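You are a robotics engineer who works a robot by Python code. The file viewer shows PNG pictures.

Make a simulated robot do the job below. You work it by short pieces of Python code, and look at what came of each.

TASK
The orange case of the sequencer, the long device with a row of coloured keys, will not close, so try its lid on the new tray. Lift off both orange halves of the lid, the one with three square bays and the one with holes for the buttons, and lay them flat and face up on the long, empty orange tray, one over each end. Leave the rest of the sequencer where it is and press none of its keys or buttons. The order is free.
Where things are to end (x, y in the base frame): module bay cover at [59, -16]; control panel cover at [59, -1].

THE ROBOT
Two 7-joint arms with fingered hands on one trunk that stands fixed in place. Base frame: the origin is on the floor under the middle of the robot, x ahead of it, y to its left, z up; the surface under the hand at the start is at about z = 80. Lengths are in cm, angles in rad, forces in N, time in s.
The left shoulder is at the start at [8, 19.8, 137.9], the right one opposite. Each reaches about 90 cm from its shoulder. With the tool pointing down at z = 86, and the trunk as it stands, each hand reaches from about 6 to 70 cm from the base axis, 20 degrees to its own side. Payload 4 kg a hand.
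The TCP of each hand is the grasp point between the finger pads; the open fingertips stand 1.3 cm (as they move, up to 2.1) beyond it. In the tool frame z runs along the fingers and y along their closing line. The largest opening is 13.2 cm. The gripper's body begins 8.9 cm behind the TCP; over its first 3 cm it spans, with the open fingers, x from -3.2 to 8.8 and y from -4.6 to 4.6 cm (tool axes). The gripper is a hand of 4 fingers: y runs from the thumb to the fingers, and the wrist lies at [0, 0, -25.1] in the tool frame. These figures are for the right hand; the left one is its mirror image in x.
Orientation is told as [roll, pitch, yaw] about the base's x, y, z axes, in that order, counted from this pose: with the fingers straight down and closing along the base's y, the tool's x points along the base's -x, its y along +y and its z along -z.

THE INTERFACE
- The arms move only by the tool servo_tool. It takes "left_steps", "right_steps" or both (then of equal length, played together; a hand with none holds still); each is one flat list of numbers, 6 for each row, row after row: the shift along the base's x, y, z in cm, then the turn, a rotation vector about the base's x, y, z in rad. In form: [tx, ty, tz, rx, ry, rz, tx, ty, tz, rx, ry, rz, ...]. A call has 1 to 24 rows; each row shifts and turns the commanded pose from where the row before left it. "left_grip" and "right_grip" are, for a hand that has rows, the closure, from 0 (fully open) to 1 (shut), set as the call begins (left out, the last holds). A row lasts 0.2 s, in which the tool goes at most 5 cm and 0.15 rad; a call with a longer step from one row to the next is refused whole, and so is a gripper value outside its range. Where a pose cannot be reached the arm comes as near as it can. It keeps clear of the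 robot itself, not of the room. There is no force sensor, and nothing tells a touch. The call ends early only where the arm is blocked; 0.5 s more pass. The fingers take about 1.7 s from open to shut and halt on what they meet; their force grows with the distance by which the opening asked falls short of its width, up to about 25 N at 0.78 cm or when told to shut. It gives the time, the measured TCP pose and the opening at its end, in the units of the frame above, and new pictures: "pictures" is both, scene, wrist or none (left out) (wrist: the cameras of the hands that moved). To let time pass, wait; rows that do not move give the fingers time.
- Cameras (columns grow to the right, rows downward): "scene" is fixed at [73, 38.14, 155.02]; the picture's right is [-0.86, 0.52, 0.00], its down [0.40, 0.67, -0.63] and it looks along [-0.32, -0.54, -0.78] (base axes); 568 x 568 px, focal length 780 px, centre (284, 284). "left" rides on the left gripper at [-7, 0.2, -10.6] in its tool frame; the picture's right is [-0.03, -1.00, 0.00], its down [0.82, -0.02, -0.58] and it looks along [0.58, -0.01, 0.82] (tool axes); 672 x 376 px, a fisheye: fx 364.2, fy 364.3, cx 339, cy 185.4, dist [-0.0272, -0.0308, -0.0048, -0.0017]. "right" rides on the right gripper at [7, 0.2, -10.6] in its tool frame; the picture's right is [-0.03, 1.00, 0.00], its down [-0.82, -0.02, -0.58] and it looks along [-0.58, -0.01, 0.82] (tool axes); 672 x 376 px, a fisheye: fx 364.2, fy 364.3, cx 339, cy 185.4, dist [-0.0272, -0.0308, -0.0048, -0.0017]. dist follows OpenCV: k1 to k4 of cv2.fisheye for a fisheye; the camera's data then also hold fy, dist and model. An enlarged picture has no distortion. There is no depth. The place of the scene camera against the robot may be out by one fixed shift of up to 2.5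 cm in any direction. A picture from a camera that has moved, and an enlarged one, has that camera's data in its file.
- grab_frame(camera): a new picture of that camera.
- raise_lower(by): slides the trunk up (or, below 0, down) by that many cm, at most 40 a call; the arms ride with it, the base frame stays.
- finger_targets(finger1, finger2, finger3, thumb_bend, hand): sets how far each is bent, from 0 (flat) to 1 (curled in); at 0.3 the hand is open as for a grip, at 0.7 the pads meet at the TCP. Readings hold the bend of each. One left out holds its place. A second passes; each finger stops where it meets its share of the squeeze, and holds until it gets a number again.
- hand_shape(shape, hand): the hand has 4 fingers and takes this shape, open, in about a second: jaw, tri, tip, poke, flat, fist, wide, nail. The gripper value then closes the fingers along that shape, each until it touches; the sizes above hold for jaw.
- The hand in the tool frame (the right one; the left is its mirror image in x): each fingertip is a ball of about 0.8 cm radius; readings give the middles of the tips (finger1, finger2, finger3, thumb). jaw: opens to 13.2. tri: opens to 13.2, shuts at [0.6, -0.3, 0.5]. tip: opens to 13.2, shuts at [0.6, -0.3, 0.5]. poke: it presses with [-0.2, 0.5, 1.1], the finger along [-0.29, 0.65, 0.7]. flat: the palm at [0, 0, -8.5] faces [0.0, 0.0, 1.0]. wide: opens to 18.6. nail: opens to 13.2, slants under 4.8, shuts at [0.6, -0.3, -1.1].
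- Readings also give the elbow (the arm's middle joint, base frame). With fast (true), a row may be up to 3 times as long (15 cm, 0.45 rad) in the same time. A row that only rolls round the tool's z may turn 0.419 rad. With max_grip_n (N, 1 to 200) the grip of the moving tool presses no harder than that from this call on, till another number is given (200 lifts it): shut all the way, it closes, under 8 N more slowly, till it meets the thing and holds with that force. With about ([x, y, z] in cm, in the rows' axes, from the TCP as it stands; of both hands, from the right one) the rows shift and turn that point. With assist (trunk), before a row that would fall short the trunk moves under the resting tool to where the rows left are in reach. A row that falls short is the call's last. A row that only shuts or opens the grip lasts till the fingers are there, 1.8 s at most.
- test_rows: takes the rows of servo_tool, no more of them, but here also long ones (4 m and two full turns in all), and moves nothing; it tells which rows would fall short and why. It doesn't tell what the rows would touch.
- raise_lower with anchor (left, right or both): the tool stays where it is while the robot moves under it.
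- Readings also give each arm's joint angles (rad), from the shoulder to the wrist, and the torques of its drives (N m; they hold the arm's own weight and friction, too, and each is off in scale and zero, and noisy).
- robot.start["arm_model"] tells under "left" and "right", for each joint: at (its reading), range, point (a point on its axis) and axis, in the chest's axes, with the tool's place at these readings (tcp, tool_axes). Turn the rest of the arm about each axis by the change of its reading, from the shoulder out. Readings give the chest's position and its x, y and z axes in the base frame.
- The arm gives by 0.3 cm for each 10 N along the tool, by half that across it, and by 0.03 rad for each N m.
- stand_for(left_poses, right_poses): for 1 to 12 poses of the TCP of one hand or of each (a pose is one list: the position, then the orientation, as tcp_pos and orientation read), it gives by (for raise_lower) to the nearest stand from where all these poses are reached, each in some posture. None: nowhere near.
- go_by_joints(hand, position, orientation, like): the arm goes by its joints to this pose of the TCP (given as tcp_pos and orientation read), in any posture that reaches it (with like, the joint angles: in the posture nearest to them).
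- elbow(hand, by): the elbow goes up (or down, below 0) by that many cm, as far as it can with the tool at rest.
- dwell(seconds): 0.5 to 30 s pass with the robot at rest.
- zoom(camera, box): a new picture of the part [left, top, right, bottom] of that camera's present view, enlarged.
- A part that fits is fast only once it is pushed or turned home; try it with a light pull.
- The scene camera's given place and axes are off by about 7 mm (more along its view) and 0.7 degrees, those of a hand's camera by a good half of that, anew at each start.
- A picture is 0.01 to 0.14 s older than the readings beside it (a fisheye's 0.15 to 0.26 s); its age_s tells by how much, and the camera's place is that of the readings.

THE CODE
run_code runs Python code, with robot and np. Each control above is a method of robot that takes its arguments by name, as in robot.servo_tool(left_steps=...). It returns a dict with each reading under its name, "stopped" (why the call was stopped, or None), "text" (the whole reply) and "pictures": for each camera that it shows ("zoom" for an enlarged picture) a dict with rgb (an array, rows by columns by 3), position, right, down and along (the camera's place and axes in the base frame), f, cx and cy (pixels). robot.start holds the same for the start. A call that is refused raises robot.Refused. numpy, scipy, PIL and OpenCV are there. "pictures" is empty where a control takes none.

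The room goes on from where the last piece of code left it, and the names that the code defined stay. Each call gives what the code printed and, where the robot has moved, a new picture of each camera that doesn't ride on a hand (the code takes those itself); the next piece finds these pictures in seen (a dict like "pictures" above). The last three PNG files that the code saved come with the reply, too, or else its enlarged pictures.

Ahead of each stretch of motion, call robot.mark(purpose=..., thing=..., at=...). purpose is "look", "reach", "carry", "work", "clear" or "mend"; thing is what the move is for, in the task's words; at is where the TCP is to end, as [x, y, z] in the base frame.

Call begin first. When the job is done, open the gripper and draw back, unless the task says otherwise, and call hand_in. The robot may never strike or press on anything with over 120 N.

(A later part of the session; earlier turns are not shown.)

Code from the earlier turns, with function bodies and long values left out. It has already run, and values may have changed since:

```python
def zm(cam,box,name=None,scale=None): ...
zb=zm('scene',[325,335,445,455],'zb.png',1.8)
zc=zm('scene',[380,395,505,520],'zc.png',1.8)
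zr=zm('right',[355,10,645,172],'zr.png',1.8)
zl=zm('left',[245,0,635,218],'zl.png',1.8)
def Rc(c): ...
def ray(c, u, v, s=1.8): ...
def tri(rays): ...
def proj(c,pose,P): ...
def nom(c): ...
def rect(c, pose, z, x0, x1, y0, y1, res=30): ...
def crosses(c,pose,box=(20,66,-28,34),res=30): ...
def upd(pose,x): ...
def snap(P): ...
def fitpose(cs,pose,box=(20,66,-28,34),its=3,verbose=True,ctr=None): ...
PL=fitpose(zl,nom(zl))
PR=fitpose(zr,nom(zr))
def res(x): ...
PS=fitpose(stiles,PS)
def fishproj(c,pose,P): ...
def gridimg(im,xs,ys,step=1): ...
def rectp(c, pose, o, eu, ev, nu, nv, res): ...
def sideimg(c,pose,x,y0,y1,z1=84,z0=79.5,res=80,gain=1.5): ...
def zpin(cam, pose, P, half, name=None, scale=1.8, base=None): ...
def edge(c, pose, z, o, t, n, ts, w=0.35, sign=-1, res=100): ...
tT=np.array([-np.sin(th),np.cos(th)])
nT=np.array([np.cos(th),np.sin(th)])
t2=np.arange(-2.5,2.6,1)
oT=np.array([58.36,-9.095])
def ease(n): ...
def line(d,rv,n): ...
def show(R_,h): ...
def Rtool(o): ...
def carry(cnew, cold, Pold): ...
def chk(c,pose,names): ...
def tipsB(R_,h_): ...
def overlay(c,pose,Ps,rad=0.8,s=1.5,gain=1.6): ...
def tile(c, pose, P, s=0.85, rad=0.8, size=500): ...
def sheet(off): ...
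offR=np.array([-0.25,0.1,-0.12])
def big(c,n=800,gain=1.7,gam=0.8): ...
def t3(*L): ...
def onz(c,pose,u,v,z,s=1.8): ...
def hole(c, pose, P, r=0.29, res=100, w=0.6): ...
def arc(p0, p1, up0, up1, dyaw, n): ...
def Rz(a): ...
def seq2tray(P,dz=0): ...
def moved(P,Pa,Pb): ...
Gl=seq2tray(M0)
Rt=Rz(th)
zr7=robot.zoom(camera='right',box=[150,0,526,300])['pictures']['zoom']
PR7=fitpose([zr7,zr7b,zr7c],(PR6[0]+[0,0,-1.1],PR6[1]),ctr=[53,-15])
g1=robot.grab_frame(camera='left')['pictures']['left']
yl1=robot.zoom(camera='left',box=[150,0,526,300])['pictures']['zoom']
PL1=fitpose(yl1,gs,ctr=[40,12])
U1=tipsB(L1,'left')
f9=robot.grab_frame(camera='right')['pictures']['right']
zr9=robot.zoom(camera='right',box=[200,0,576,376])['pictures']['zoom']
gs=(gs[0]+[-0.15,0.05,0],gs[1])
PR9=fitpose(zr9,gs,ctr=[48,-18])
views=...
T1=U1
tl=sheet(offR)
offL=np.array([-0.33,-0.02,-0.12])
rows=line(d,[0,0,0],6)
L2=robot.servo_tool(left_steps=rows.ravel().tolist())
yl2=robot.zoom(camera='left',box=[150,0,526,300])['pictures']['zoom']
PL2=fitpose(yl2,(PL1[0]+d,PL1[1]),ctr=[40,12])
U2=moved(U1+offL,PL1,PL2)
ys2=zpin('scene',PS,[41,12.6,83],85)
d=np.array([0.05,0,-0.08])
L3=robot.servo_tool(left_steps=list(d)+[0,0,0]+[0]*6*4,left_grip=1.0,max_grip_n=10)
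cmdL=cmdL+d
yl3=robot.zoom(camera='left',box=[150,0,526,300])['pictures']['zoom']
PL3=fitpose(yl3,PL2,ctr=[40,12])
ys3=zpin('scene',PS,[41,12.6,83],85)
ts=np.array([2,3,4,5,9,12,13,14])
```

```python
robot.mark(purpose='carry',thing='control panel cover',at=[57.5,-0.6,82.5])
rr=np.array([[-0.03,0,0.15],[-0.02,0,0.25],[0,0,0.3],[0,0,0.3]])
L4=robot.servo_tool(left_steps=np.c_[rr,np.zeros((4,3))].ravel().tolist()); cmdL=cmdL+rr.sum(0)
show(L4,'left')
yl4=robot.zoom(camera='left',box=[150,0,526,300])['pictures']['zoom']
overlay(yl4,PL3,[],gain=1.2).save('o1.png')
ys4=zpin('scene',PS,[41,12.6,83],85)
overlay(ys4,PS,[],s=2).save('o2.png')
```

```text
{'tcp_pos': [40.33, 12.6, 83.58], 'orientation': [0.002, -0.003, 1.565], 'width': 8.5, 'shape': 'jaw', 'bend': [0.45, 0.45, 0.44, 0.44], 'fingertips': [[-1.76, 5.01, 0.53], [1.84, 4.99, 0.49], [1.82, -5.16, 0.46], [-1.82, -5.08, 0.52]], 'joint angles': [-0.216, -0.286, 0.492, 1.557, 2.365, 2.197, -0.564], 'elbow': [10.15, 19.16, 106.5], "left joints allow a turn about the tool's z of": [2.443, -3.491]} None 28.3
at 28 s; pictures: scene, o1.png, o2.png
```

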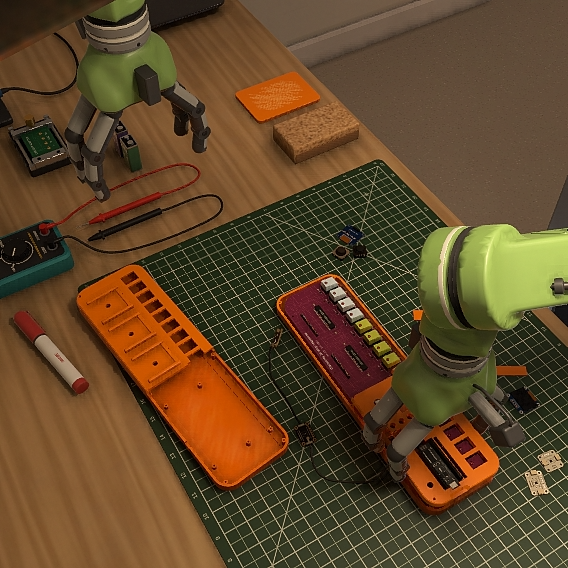

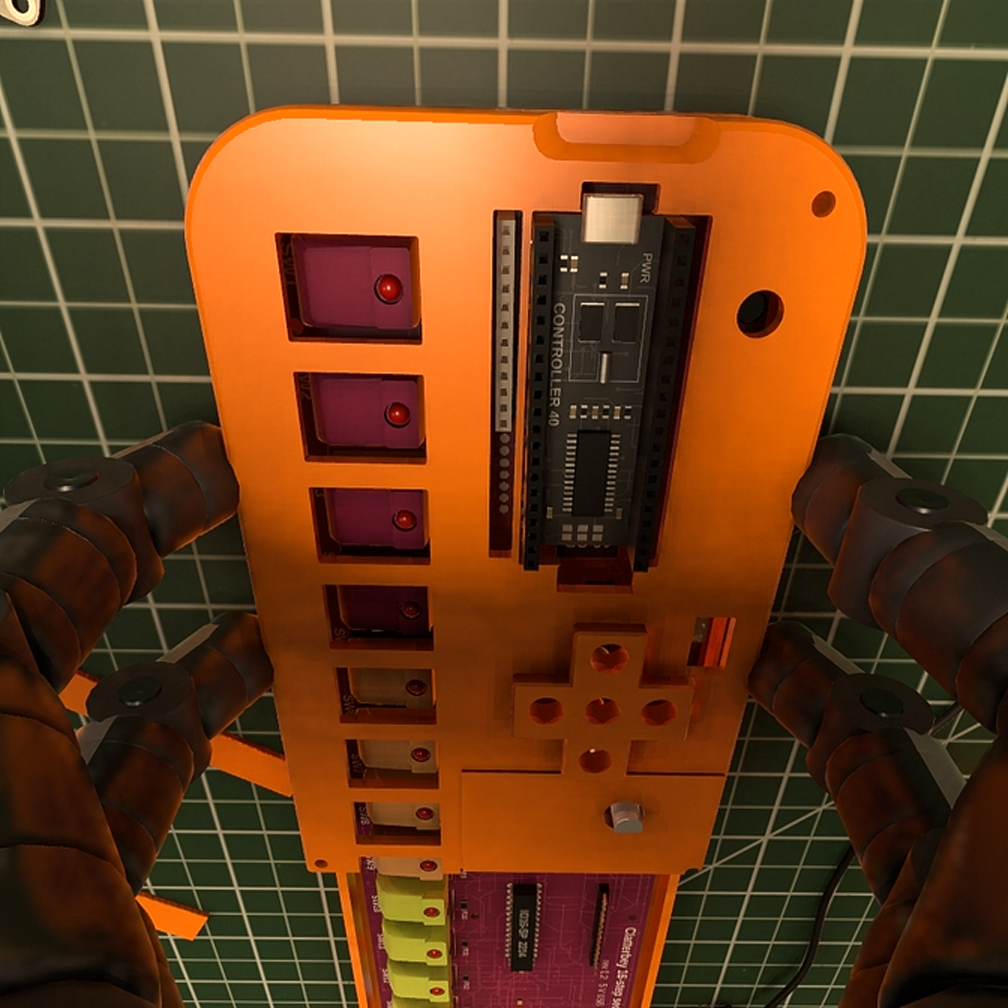

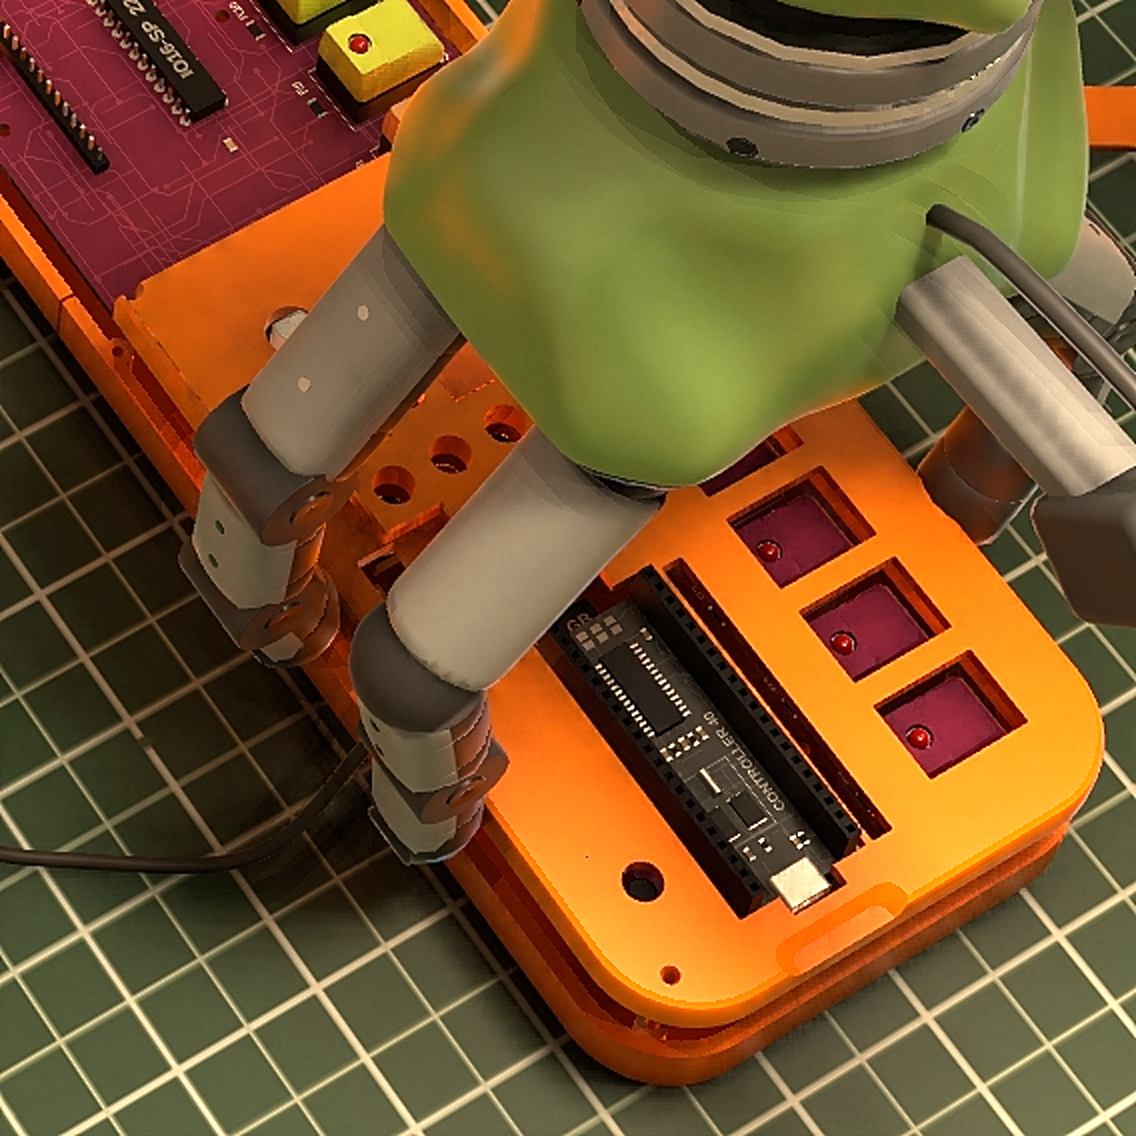

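```python
PL4=fitpose(yl4,(PL3[0]+[-0.05,0,1],PL3[1]),ctr=[40,12]); print(PL4[0]-PL3[0])
print('LED before',t3((yl2,PL2,384,300,1.5),(ys2,PS,914,740,2)),'grip',t3((yl3,PL3,381,301,1.5),(ys3,PS,912,741,2)),'now',t3((yl4,PL4,389,288,1.5),(ys4,PS,920,736,2)))
print('USB before',t3((yl2,PL2,622,227,1.5),(ys2,PS,793,884,2)),'now',t3((yl4,PL4,611,218,1.5),(ys4,PS,800,881,2)))
v1=zpin('right',PR9,[41,10,82.5],30,base=robot.grab_frame(camera='right')['pictures']['right'])
overlay(v1,PR9,[],gain=1.4).save('o1.png')
g4=robot.grab_frame(camera='left')['pictures']['left']
v2=robot.zoom(camera='left',box=[300,0,480,180])['pictures']['zoom']
overlay(v2,PL4,[],gain=1.8).save('o2.png')
v3=zpin('scene',PS,[41.5,16,83],47); overlay(v3,PS,[],gain=1.8,s=1.8).save('o3.png')
```

```text
n 87 of 125 rms 0.0085 dpos [-0.408  0.25  -0.018] drot(deg) [ 0.351 -0.212  0.018]
[-0.125  0.041  0.873]
LED before (array([38.195, 17.397, 82.857]), array([0.01, 0.01])) grip (array([38.266, 17.414, 82.931]), array([0.009, 0.009])) now (array([38.155, 17.442, 83.028]), array([0.012, 0.012]))
USB before (array([41.223, 18.315, 82.928]), array([0.019, 0.019])) now (array([41.132, 18.348, 82.994]), array([0.018, 0.018]))
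at 28 s; pictures: o1.png, o2.png, o3.png
```

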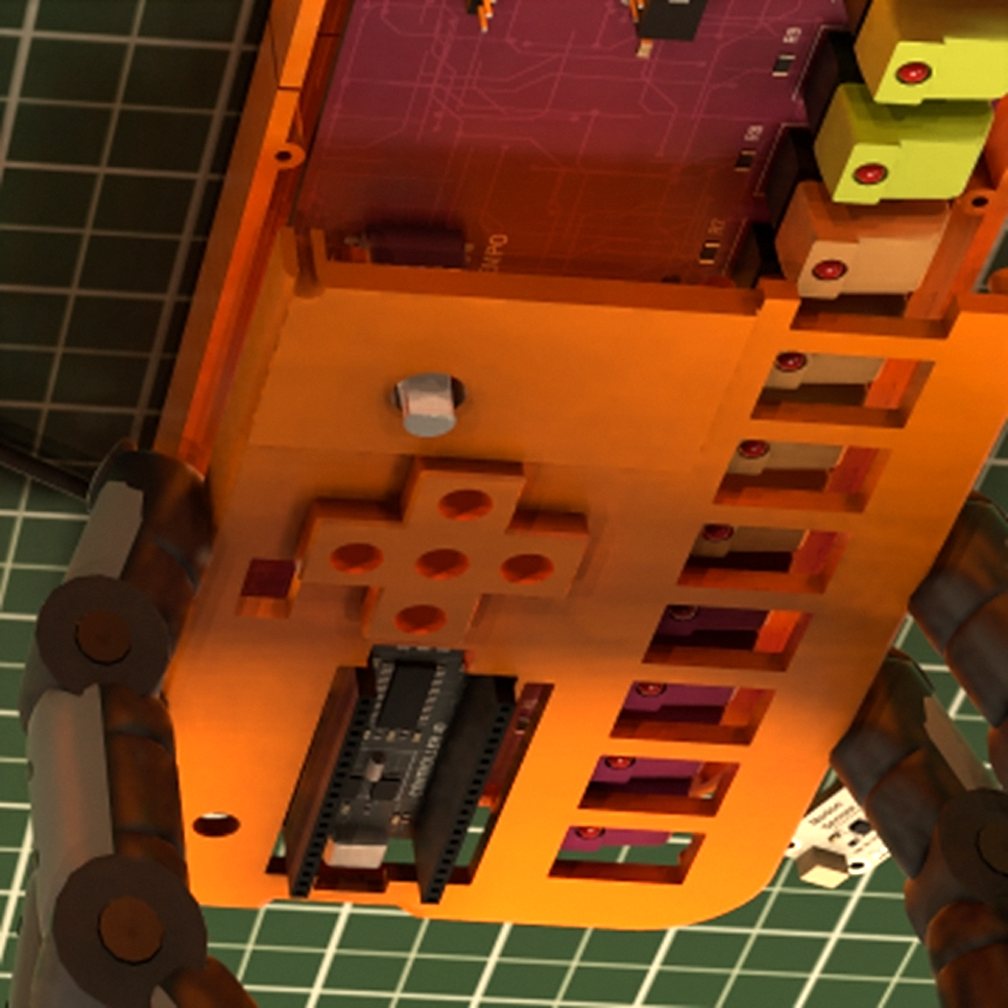

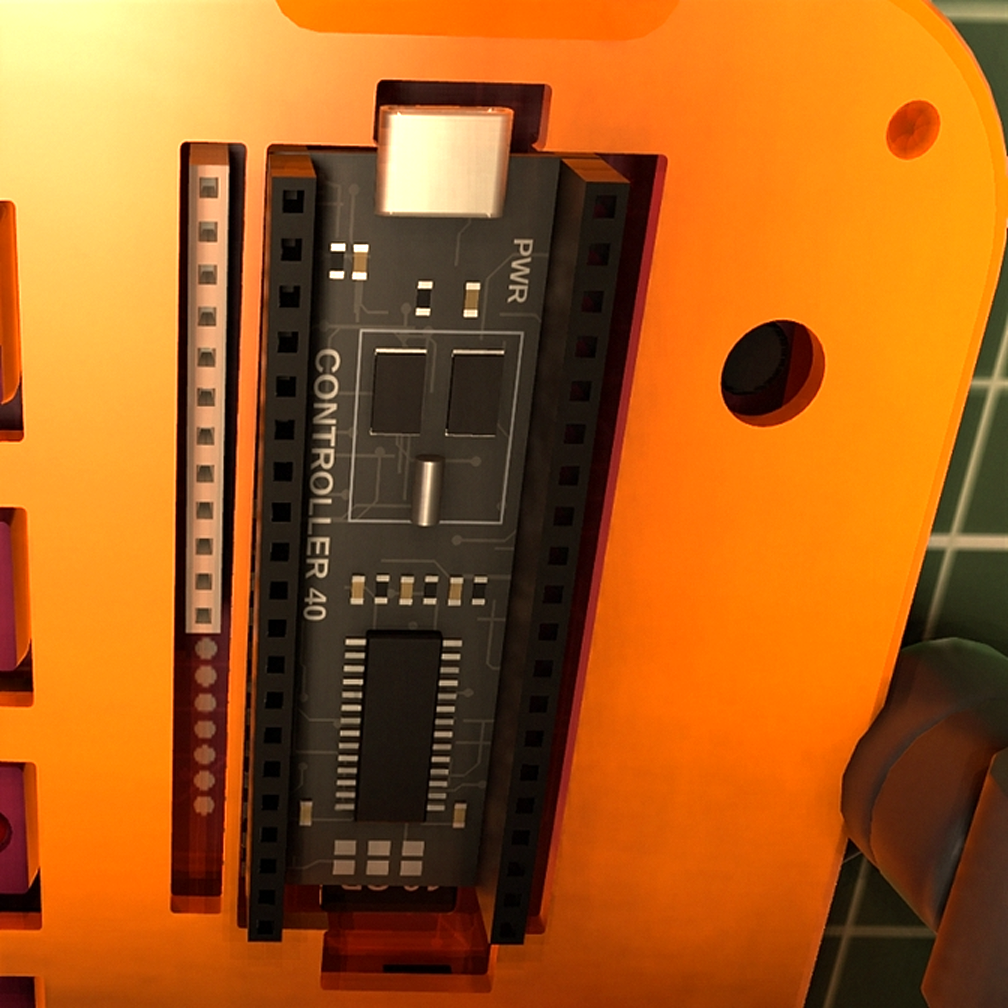

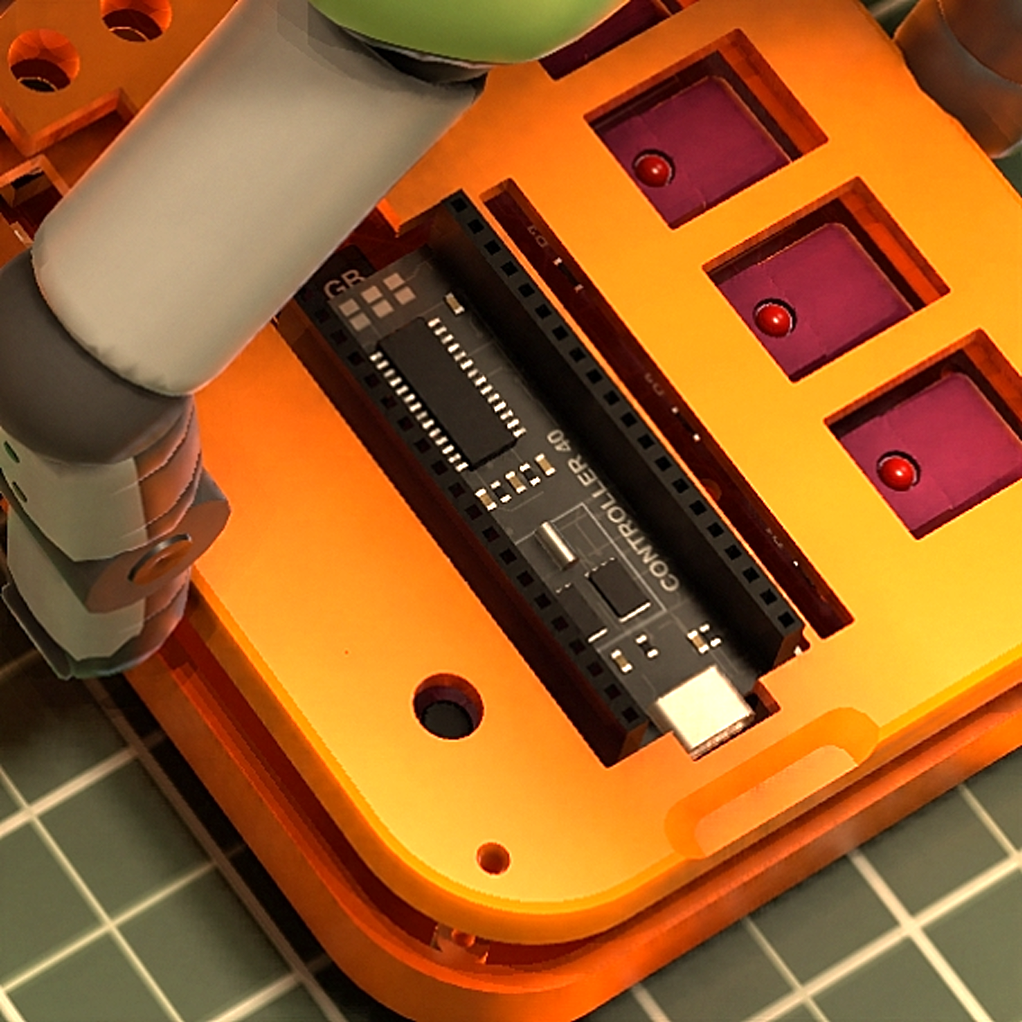

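```python
rr=np.array([[-0.03,0,0.2],[-0.01,0,0.3],[0,0,0.35],[0,0,0.35]])
L5=robot.servo_tool(left_steps=np.c_[rr,np.zeros((4,3))].ravel().tolist()); cmdL=cmdL+rr.sum(0)
show(L5,'left')
yl5=robot.zoom(camera='left',box=[150,0,526,300])['pictures']['zoom']
PL5=fitpose(yl5,(PL4[0]+rr.sum(0),PL4[1]),ctr=[40,12]); print(PL5[0]-PL3[0],cmdL)
overlay(yl5,PL3,[],gain=1.2).save('o1.png')
ys5=zpin('scene',PS,[41,12.6,83],85)
overlay(ys5,PS,[],s=2).save('o2.png')
```

```text
{'tcp_pos': [40.28, 12.66, 84.72], 'orientation': [0.002, -0.001, 1.565], 'width': 8.5, 'shape': 'jaw', 'bend': [0.45, 0.45, 0.44, 0.44], 'fingertips': [[-1.76, 5.01, 0.53], [1.84, 4.99, 0.49], [1.82, -5.16, 0.46], [-1.82, -5.08, 0.52]], 'joint angles': [-0.218, -0.298, 0.524, 1.569, 2.332, 2.251, -0.595], 'elbow': [10.35, 19.33, 106.87], "left joints allow a turn about the tool's z of": [2.443, -3.665]} None 29.4
 n 116 of 162 rms 0.0099 dpos [-0.593  0.289 -0.183] drot(deg) [ 0.403 -0.096 -0.163]
[-0.19   0.04   1.979] [40.32 12.65 84.75]
at 29 s; pictures: scene, o1.png, o2.png
```

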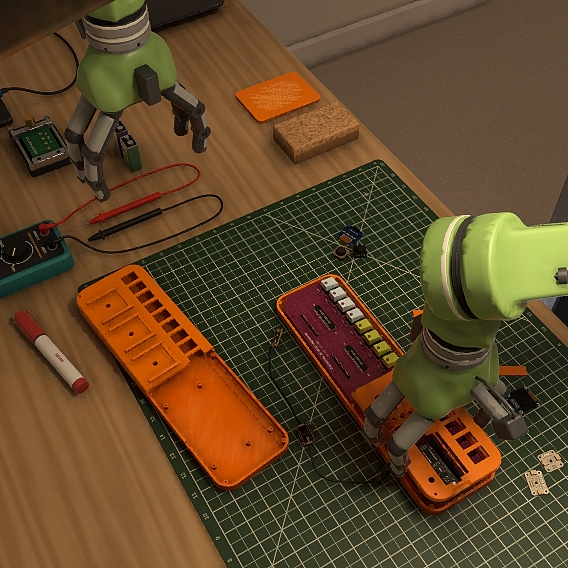

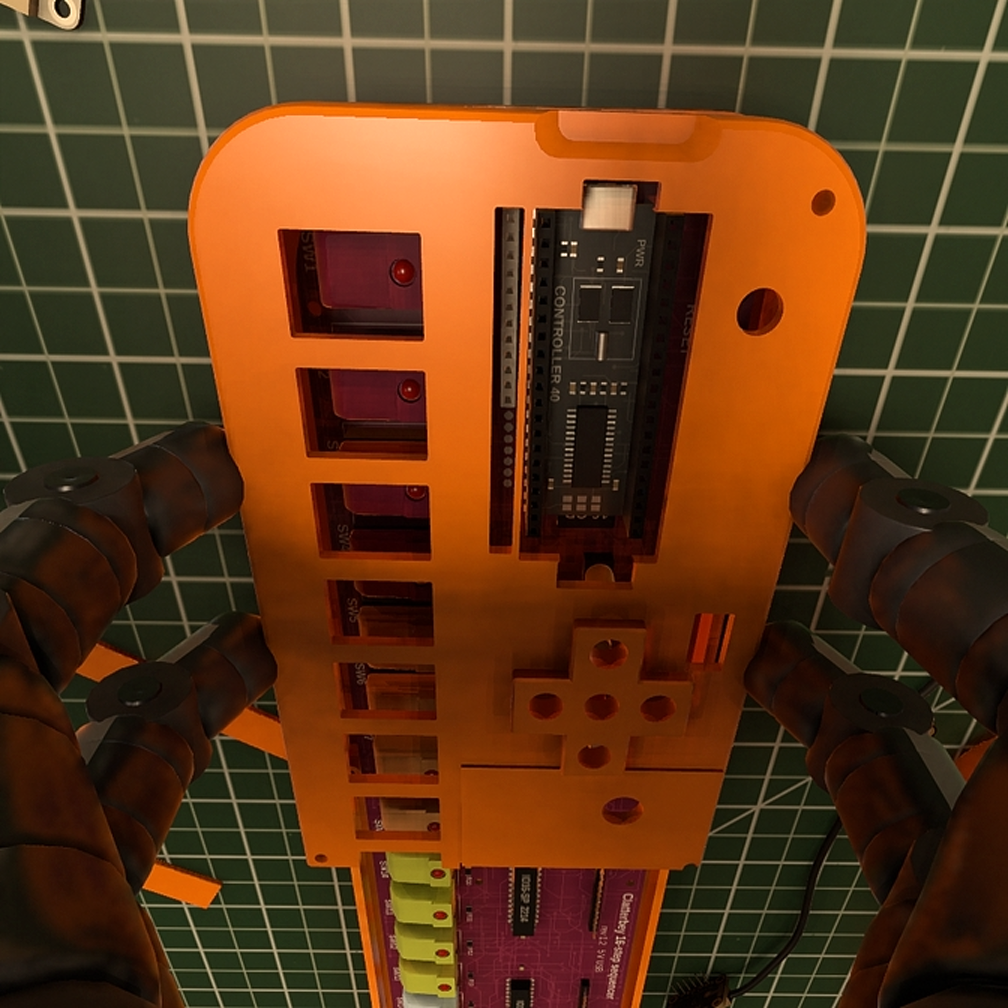

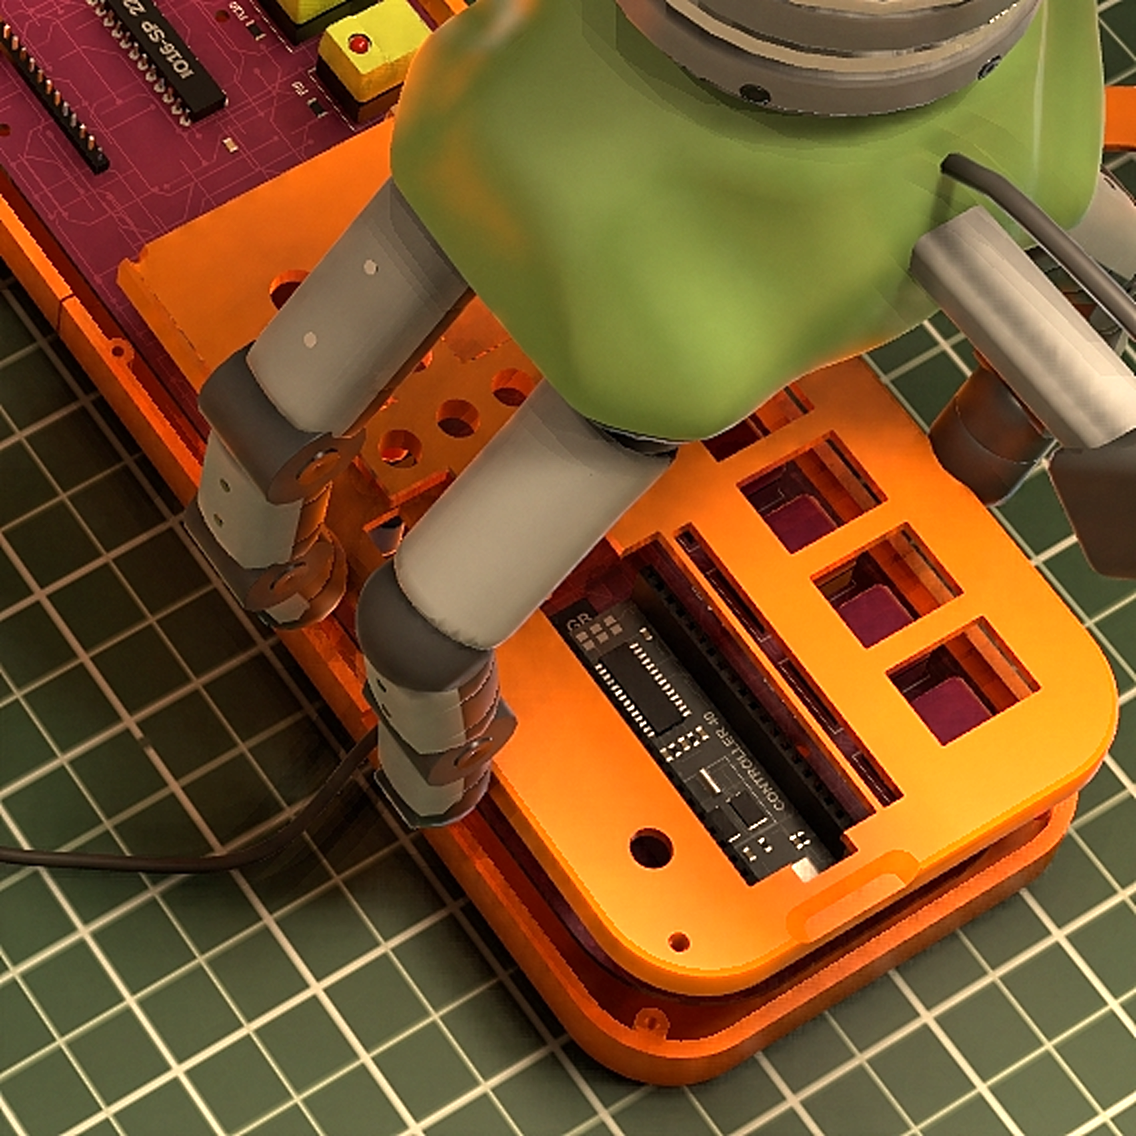

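```python
goal=np.array([57.47,-0.38,83.65])
rows,P=arc(cmdL,goal,6.5,7,np.radians(8.2),18)
print(P.round(1).tolist(),abs(rows).max(0))
L6=robot.servo_tool(left_steps=rows.ravel().tolist()); cmdL=goal
show(L6,'left')
yl6=robot.zoom(camera='left',box=[150,0,526,300])['pictures']['zoom']
overlay(yl6,nom(yl6),[],gain=1.2).save('o1.png')
ys6=zpin('scene',PS,[57.5,-2.5,83],85); overlay(ys6,PS,[],s=2,gain=1.3).save('o2.png')
```

```text
[[40.3, 12.6, 84.8], [40.3, 12.6, 85.3], [40.4, 12.6, 85.9], [40.6, 12.5, 86.6], [41.0, 12.1, 87.4], [41.8, 11.5, 88.1], [43.0, 10.6, 88.7], [44.7, 9.3, 89.2], [46.7, 7.8, 89.5], [48.9, 6.1, 89.5], [51.1, 4.5, 89.2], [53.1, 2.9, 88.8], [54.8, 1.7, 88.2], [56.0, 0.7, 87.4], [56.8, 0.1, 86.6], [57.2, -0.2, 85.7], [57.4, -0.3, 84.9], [57.5, -0.4, 84.2], [57.5, -0.4, 83.6]] [2.199 1.671 0.847 0.    0.    0.018]
{'tcp_pos': [57.45, -0.37, 83.63], 'orientation': [-0.002, 0.003, 1.713], 'width': 8.44, 'shape': 'jaw', 'bend': [0.45, 0.45, 0.44, 0.44], 'fingertips': [[-1.76, 5.01, 0.53], [1.84, 4.99, 0.49], [1.82, -5.16, 0.46], [-1.82, -5.08, 0.52]], 'joint angles': [-0.387, 0.572, 0.129, 0.831, 2.557, 1.85, -0.054], 'elbow': [29.1, 10.93, 113.76], "left joints allow a turn about the tool's z of": [2.967, -2.967]} None 34.1
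at 34 s; pictures: scene, o1.png, o2.png
```

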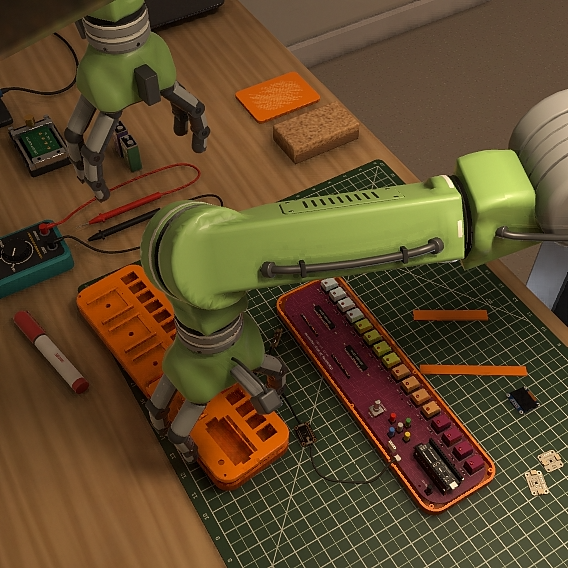

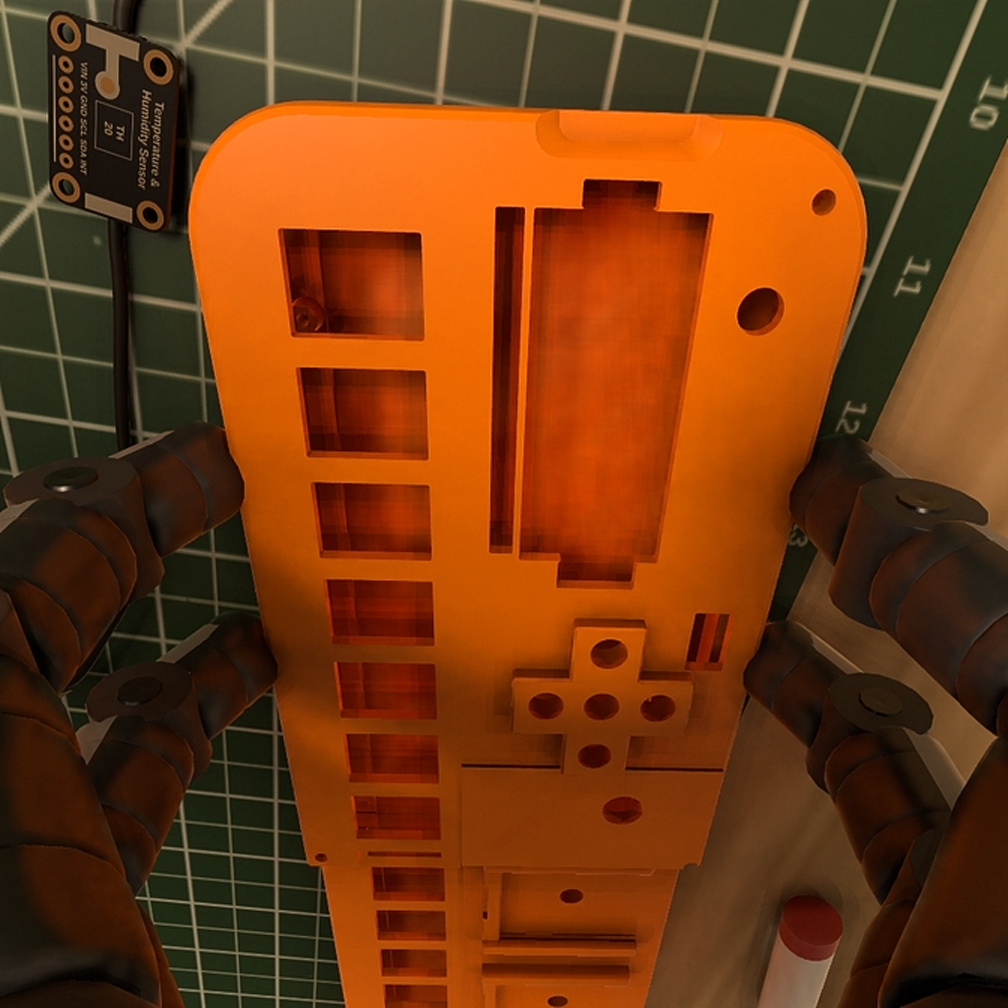

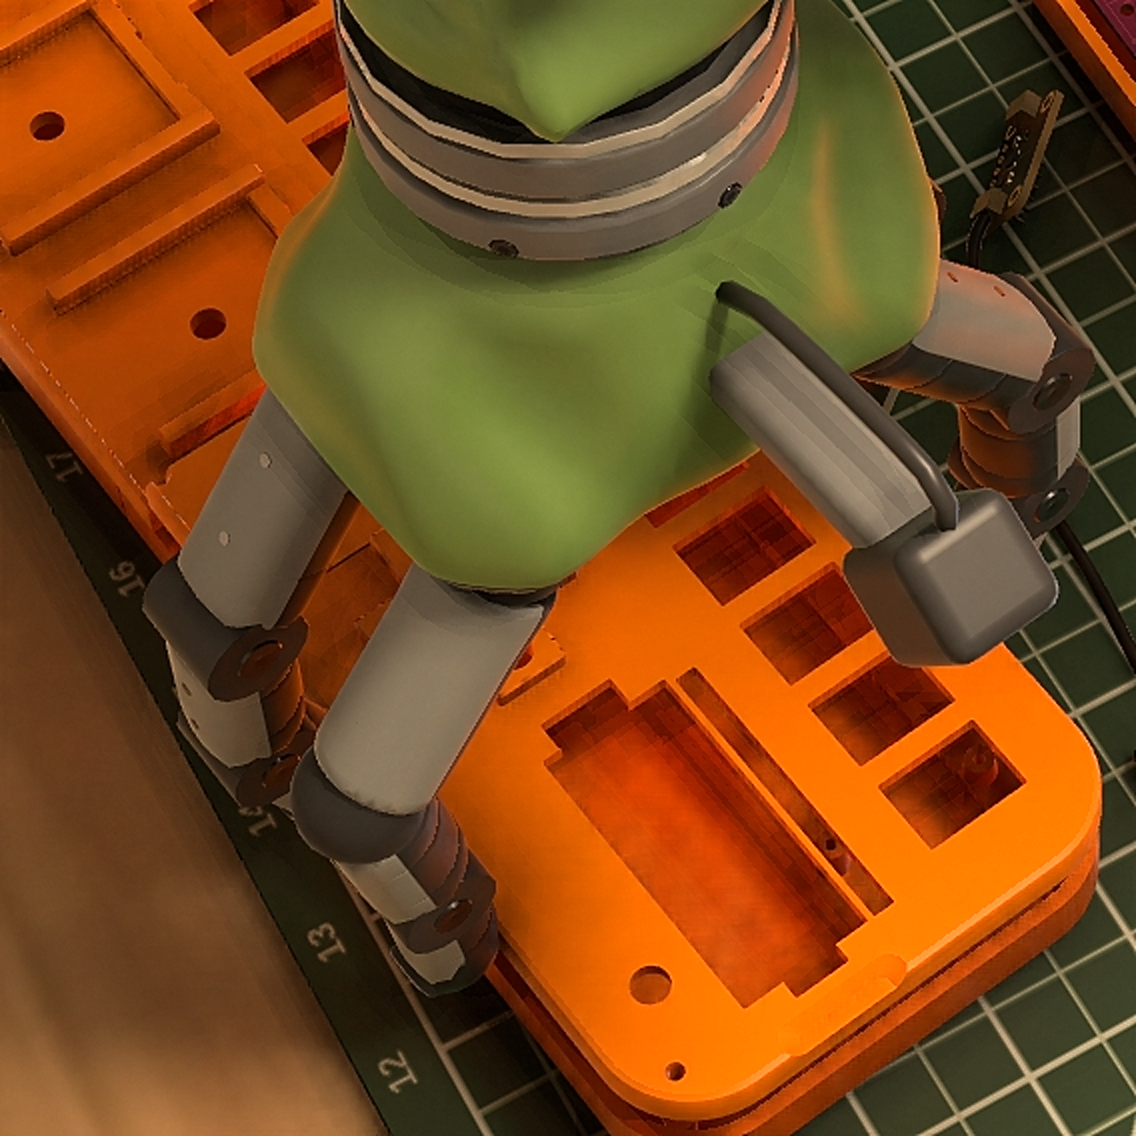

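```python
yl6b=robot.zoom(camera='left',box=[0,0,300,300])['pictures']['zoom']
yl6c=robot.zoom(camera='left',box=[170,200,346,376])['pictures']['zoom']
gs=carry(yl6,yl3,PL3); gs=(gs[0]+[-0.4,0.3,0],gs[1])
PL6=fitpose([yl6,yl6b,yl6c],gs,ctr=[52,3]); print(PL6[0])
f10=robot.grab_frame(camera='right')['pictures']['right']
zr10=robot.zoom(camera='right',box=[200,0,576,376])['pictures']['zoom']
PR10=fitpose(zr10,PR9,ctr=[48,-18]); print(PR10[0]-PR9[0])
# cover model from the untouched start pictures
C0={'scrB':[43.80,18.61,82.35],'reset':[43.34,17.25,82.35],'scrMn':[35.915,5.20,82.35],'enc':[42.55,7.05,82.5]}
rad={'scrB':0.14,'reset':0.3,'scrMn':0.14,'enc':0.35}
print('start scrB',hole(zl,PL,C0['scrB'],0.14),hole(zc,PS,C0['scrB'],0.14),'scrMn',hole(zl,PL,C0['scrMn'],0.14),hole(zb,PS,C0['scrMn'],0.14),hole(zr,PR,C0['scrMn'],0.14))
vr=zpin('right',PR10,[58,-6,83],42,base=f10); overlay(vr,PR10,[],gain=1.1,s=1.6).save('o1.png')
ts=np.array([2,3,4,5,9.5,11,12,13,14])
for z in (83.2,83.3,83.4):
    print(z,'far ',edge(yl6,PL6,z,oT+4.5*nT,tT,nT,ts,w=0.3))
    print(z,'near',edge(yl6,PL6,z,oT-4.5*nT,tT,-nT,ts,w=0.3))
    print(z,'+end',edge(yl6,PL6,z,oT+15.53*tT,nT,tT,t2,w=0.3))
vs=zpin('scene',PS,[57,4,83],47); overlay(vs,PS,[],gain=1.1,s=1.8).save('o2.png')
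```

```text
n 439 of 723 rms 0.0123 dpos [-0.505  0.332  0.029] drot(deg) [ 0.445 -0.136 -0.267]
[55.835  6.742 94.379]
 n 661 of 1202 rms 0.0176 dpos [-0.079  0.046  0.353] drot(deg) [ 0.169  0.141 -0.229]
[ 0.032 -0.053  0.025]
start scrB [43.81 18.61  0.14] [43.8  18.59  0.15] scrMn [35.915  5.19   0.14 ] [35.905  5.19   0.15 ] [35.935  5.24   0.12 ]
83.2 far  [ 0.085  0.085  0.085  0.075  0.075 -0.085  0.065  0.075  0.055]
83.2 near [-0.045 -0.045 -0.035 -0.035 -0.035 -0.055 -0.035 -0.035 -0.035]
83.2 +end [0.165 0.165 0.165 0.175 0.175 0.175]
83.3 far  [ 0.045  0.045  0.035  0.035  0.025 -0.125  0.025  0.035  0.015]
83.3 near [-0.075 -0.075 -0.075 -0.075 -0.075 -0.185 -0.075 -0.075 -0.075]
83.3 +end [0.175 0.175 0.175 0.175 0.175 0.175]
83.4 far  [-0.005 -0.005 -0.005 -0.005 -0.015 -0.175 -0.015 -0.015 -0.025]
83.4 near [-0.115 -0.115 -0.115 -0.115 -0.105 -0.225 -0.105 -0.115 -0.115]
83.4 +end [0.175 0.175 0.175 0.175 0.175 0.175]
at 34 s; pictures: o1.png, o2.png
```

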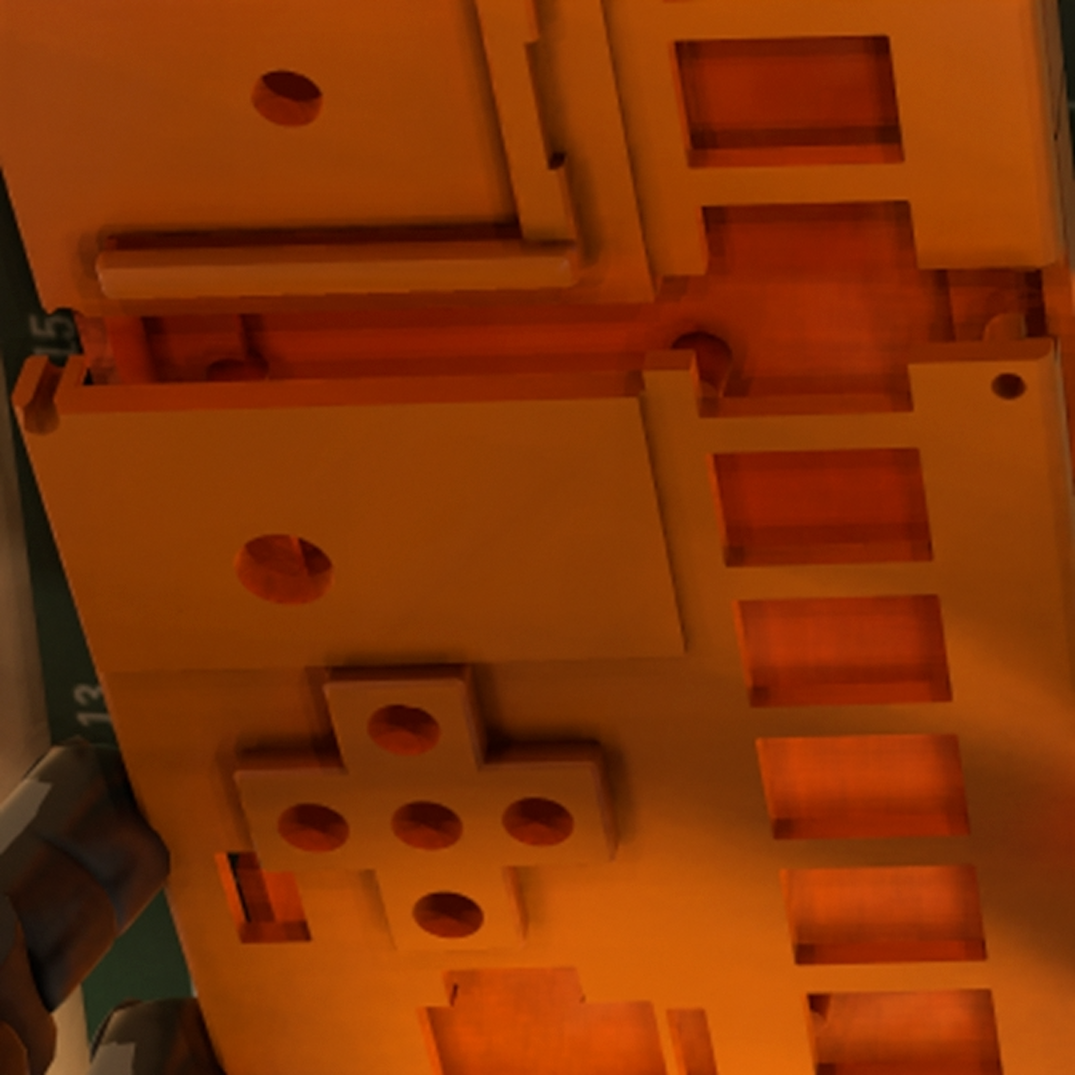

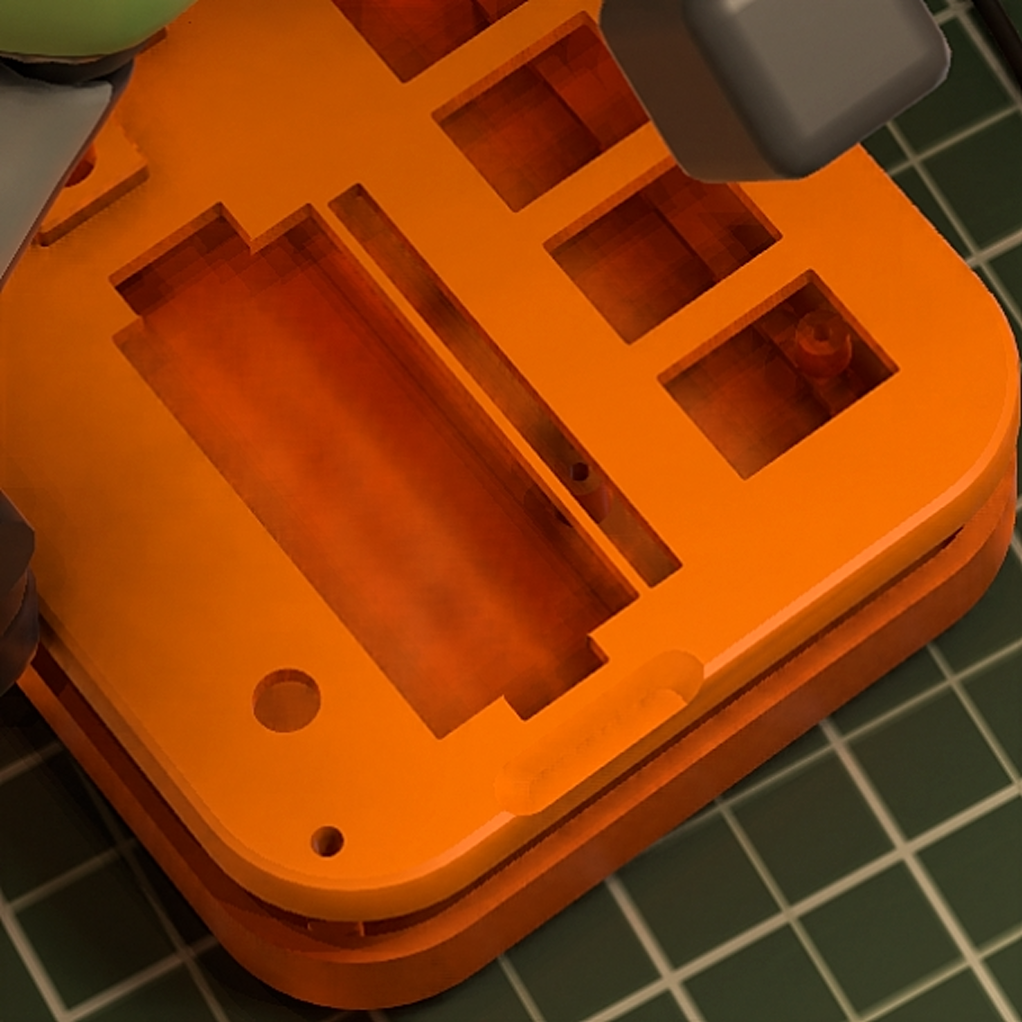

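```python
pB,e1=t3((yl6,PL6,823,202,1.5),(vs,PS,327,841,1.8)); pM,e2=t3((yl6,PL6,321,857,1.5),(vr,PR10,1008,385,1.6))
GB=seq2tray([43.80,18.60,82.35])[0]; GM=seq2tray([35.915,5.195,82.35])[0]
print(pB,e1,(pB-GB)@Rt); print(pM,e2,(pM-GM)@Rt)
for z in (83.25,83.3):
    print(z,'S',(onz(vs,PS,327,841,z)-GB)@Rt,'L',(onz(yl6,PL6,823,202,z,1.5)-GB)@Rt,'| Lm',(onz(yl6,PL6,321,857,z,1.5)-GM)@Rt,'Rm',(onz(vr,PR10,1008,385,z,1.6)-GM)@Rt)
for i in (1,2):
    P=Gl[i]+[0,0,-0.15]; 
    print('bay hole err L',(np.r_[hole(yl6,PL6,P)[:2],P[2]]-P)@Rt,'S',(np.r_[hole(ys6,PS,P)[:2],P[2]]-P)@Rt)
```

```text
[60.088  6.086 83.334] [0.007 0.007] [0.047 0.146 0.984]
[54.13  -8.287 83.265] [0.012 0.012] [0.079 0.12  0.915]
83.25 S [0.031 0.105 0.9  ] L [0.074 0.144 0.9  ] | Lm [0.062 0.102 0.9  ] Rm [0.092 0.13  0.9  ]
83.3 S [0.042 0.126 0.95 ] L [0.056 0.149 0.95 ] | Lm [0.079 0.168 0.95 ] Rm [0.085 0.085 0.95 ]
bay hole err L [ 0.034 -0.045  0.   ] S [ 0.027 -0.024  0.   ]
bay hole err L [ 0.041 -0.066  0.   ] S [ 0.034 -0.045  0.   ]
at 34 s; pictures: none, as the robot has not moved
```

```python
dxy=-0.04*nT-0.075*tT
rows=np.c_[np.outer([0.6,0.4,0,0,0],dxy),np.array([0.25,0.28,0.24,0.15,0.08])*-1.10,np.zeros((5,3))]
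L7=robot.servo_tool(left_steps=rows.ravel().tolist()); cmdL=cmdL+rows[:,:3].sum(0)
show(L7,'left')
yl7=robot.zoom(camera='left',box=[150,0,526,300])['pictures']['zoom']
yl7b=robot.zoom(camera='left',box=[0,0,300,300])['pictures']['zoom']
PL7=fitpose([yl7,yl7b],(PL6[0]+rows[:,:3].sum(0),PL6[1]),ctr=[52,3]); print((PL7[0]-PL6[0])@Rt)
overlay(yl7,PL7,[],gain=1.1).save('o3.png')
vr7=zpin('right',PR10,[58,-6,83],42,base=f10); overlay(vr7,PR10,[],gain=1.2,s=1.4).save('o1.png')
vs7=zpin('scene',PS,[57,4,82.3],47); overlay(vs7,PS,[],gain=1.1,s=1.6).save('o2.png')
```

```text
{'tcp_pos': [57.47, -0.49, 82.55], 'orientation': [-0.002, 0.003, 1.715], 'width': 8.43, 'shape': 'jaw', 'bend': [0.45, 0.45, 0.44, 0.44], 'fingertips': [[-1.76, 5.01, 0.53], [1.84, 4.99, 0.49], [1.82, -5.16, 0.46], [-1.82, -5.08, 0.52]], 'joint angles': [-0.389, 0.593, 0.099, 0.801, 2.581, 1.798, -0.028], 'elbow': [29.11, 11.05, 113.77], "left joints allow a turn about the tool's z of": [2.967, -2.967]} None 35.4
 n 352 of 625 rms 0.0125 dpos [-0.35   0.216  0.145] drot(deg) [ 0.441 -0.001 -0.256]
[-0.051 -0.109 -0.994]
at 35 s; pictures: scene, o3.png, o1.png, o2.png
```

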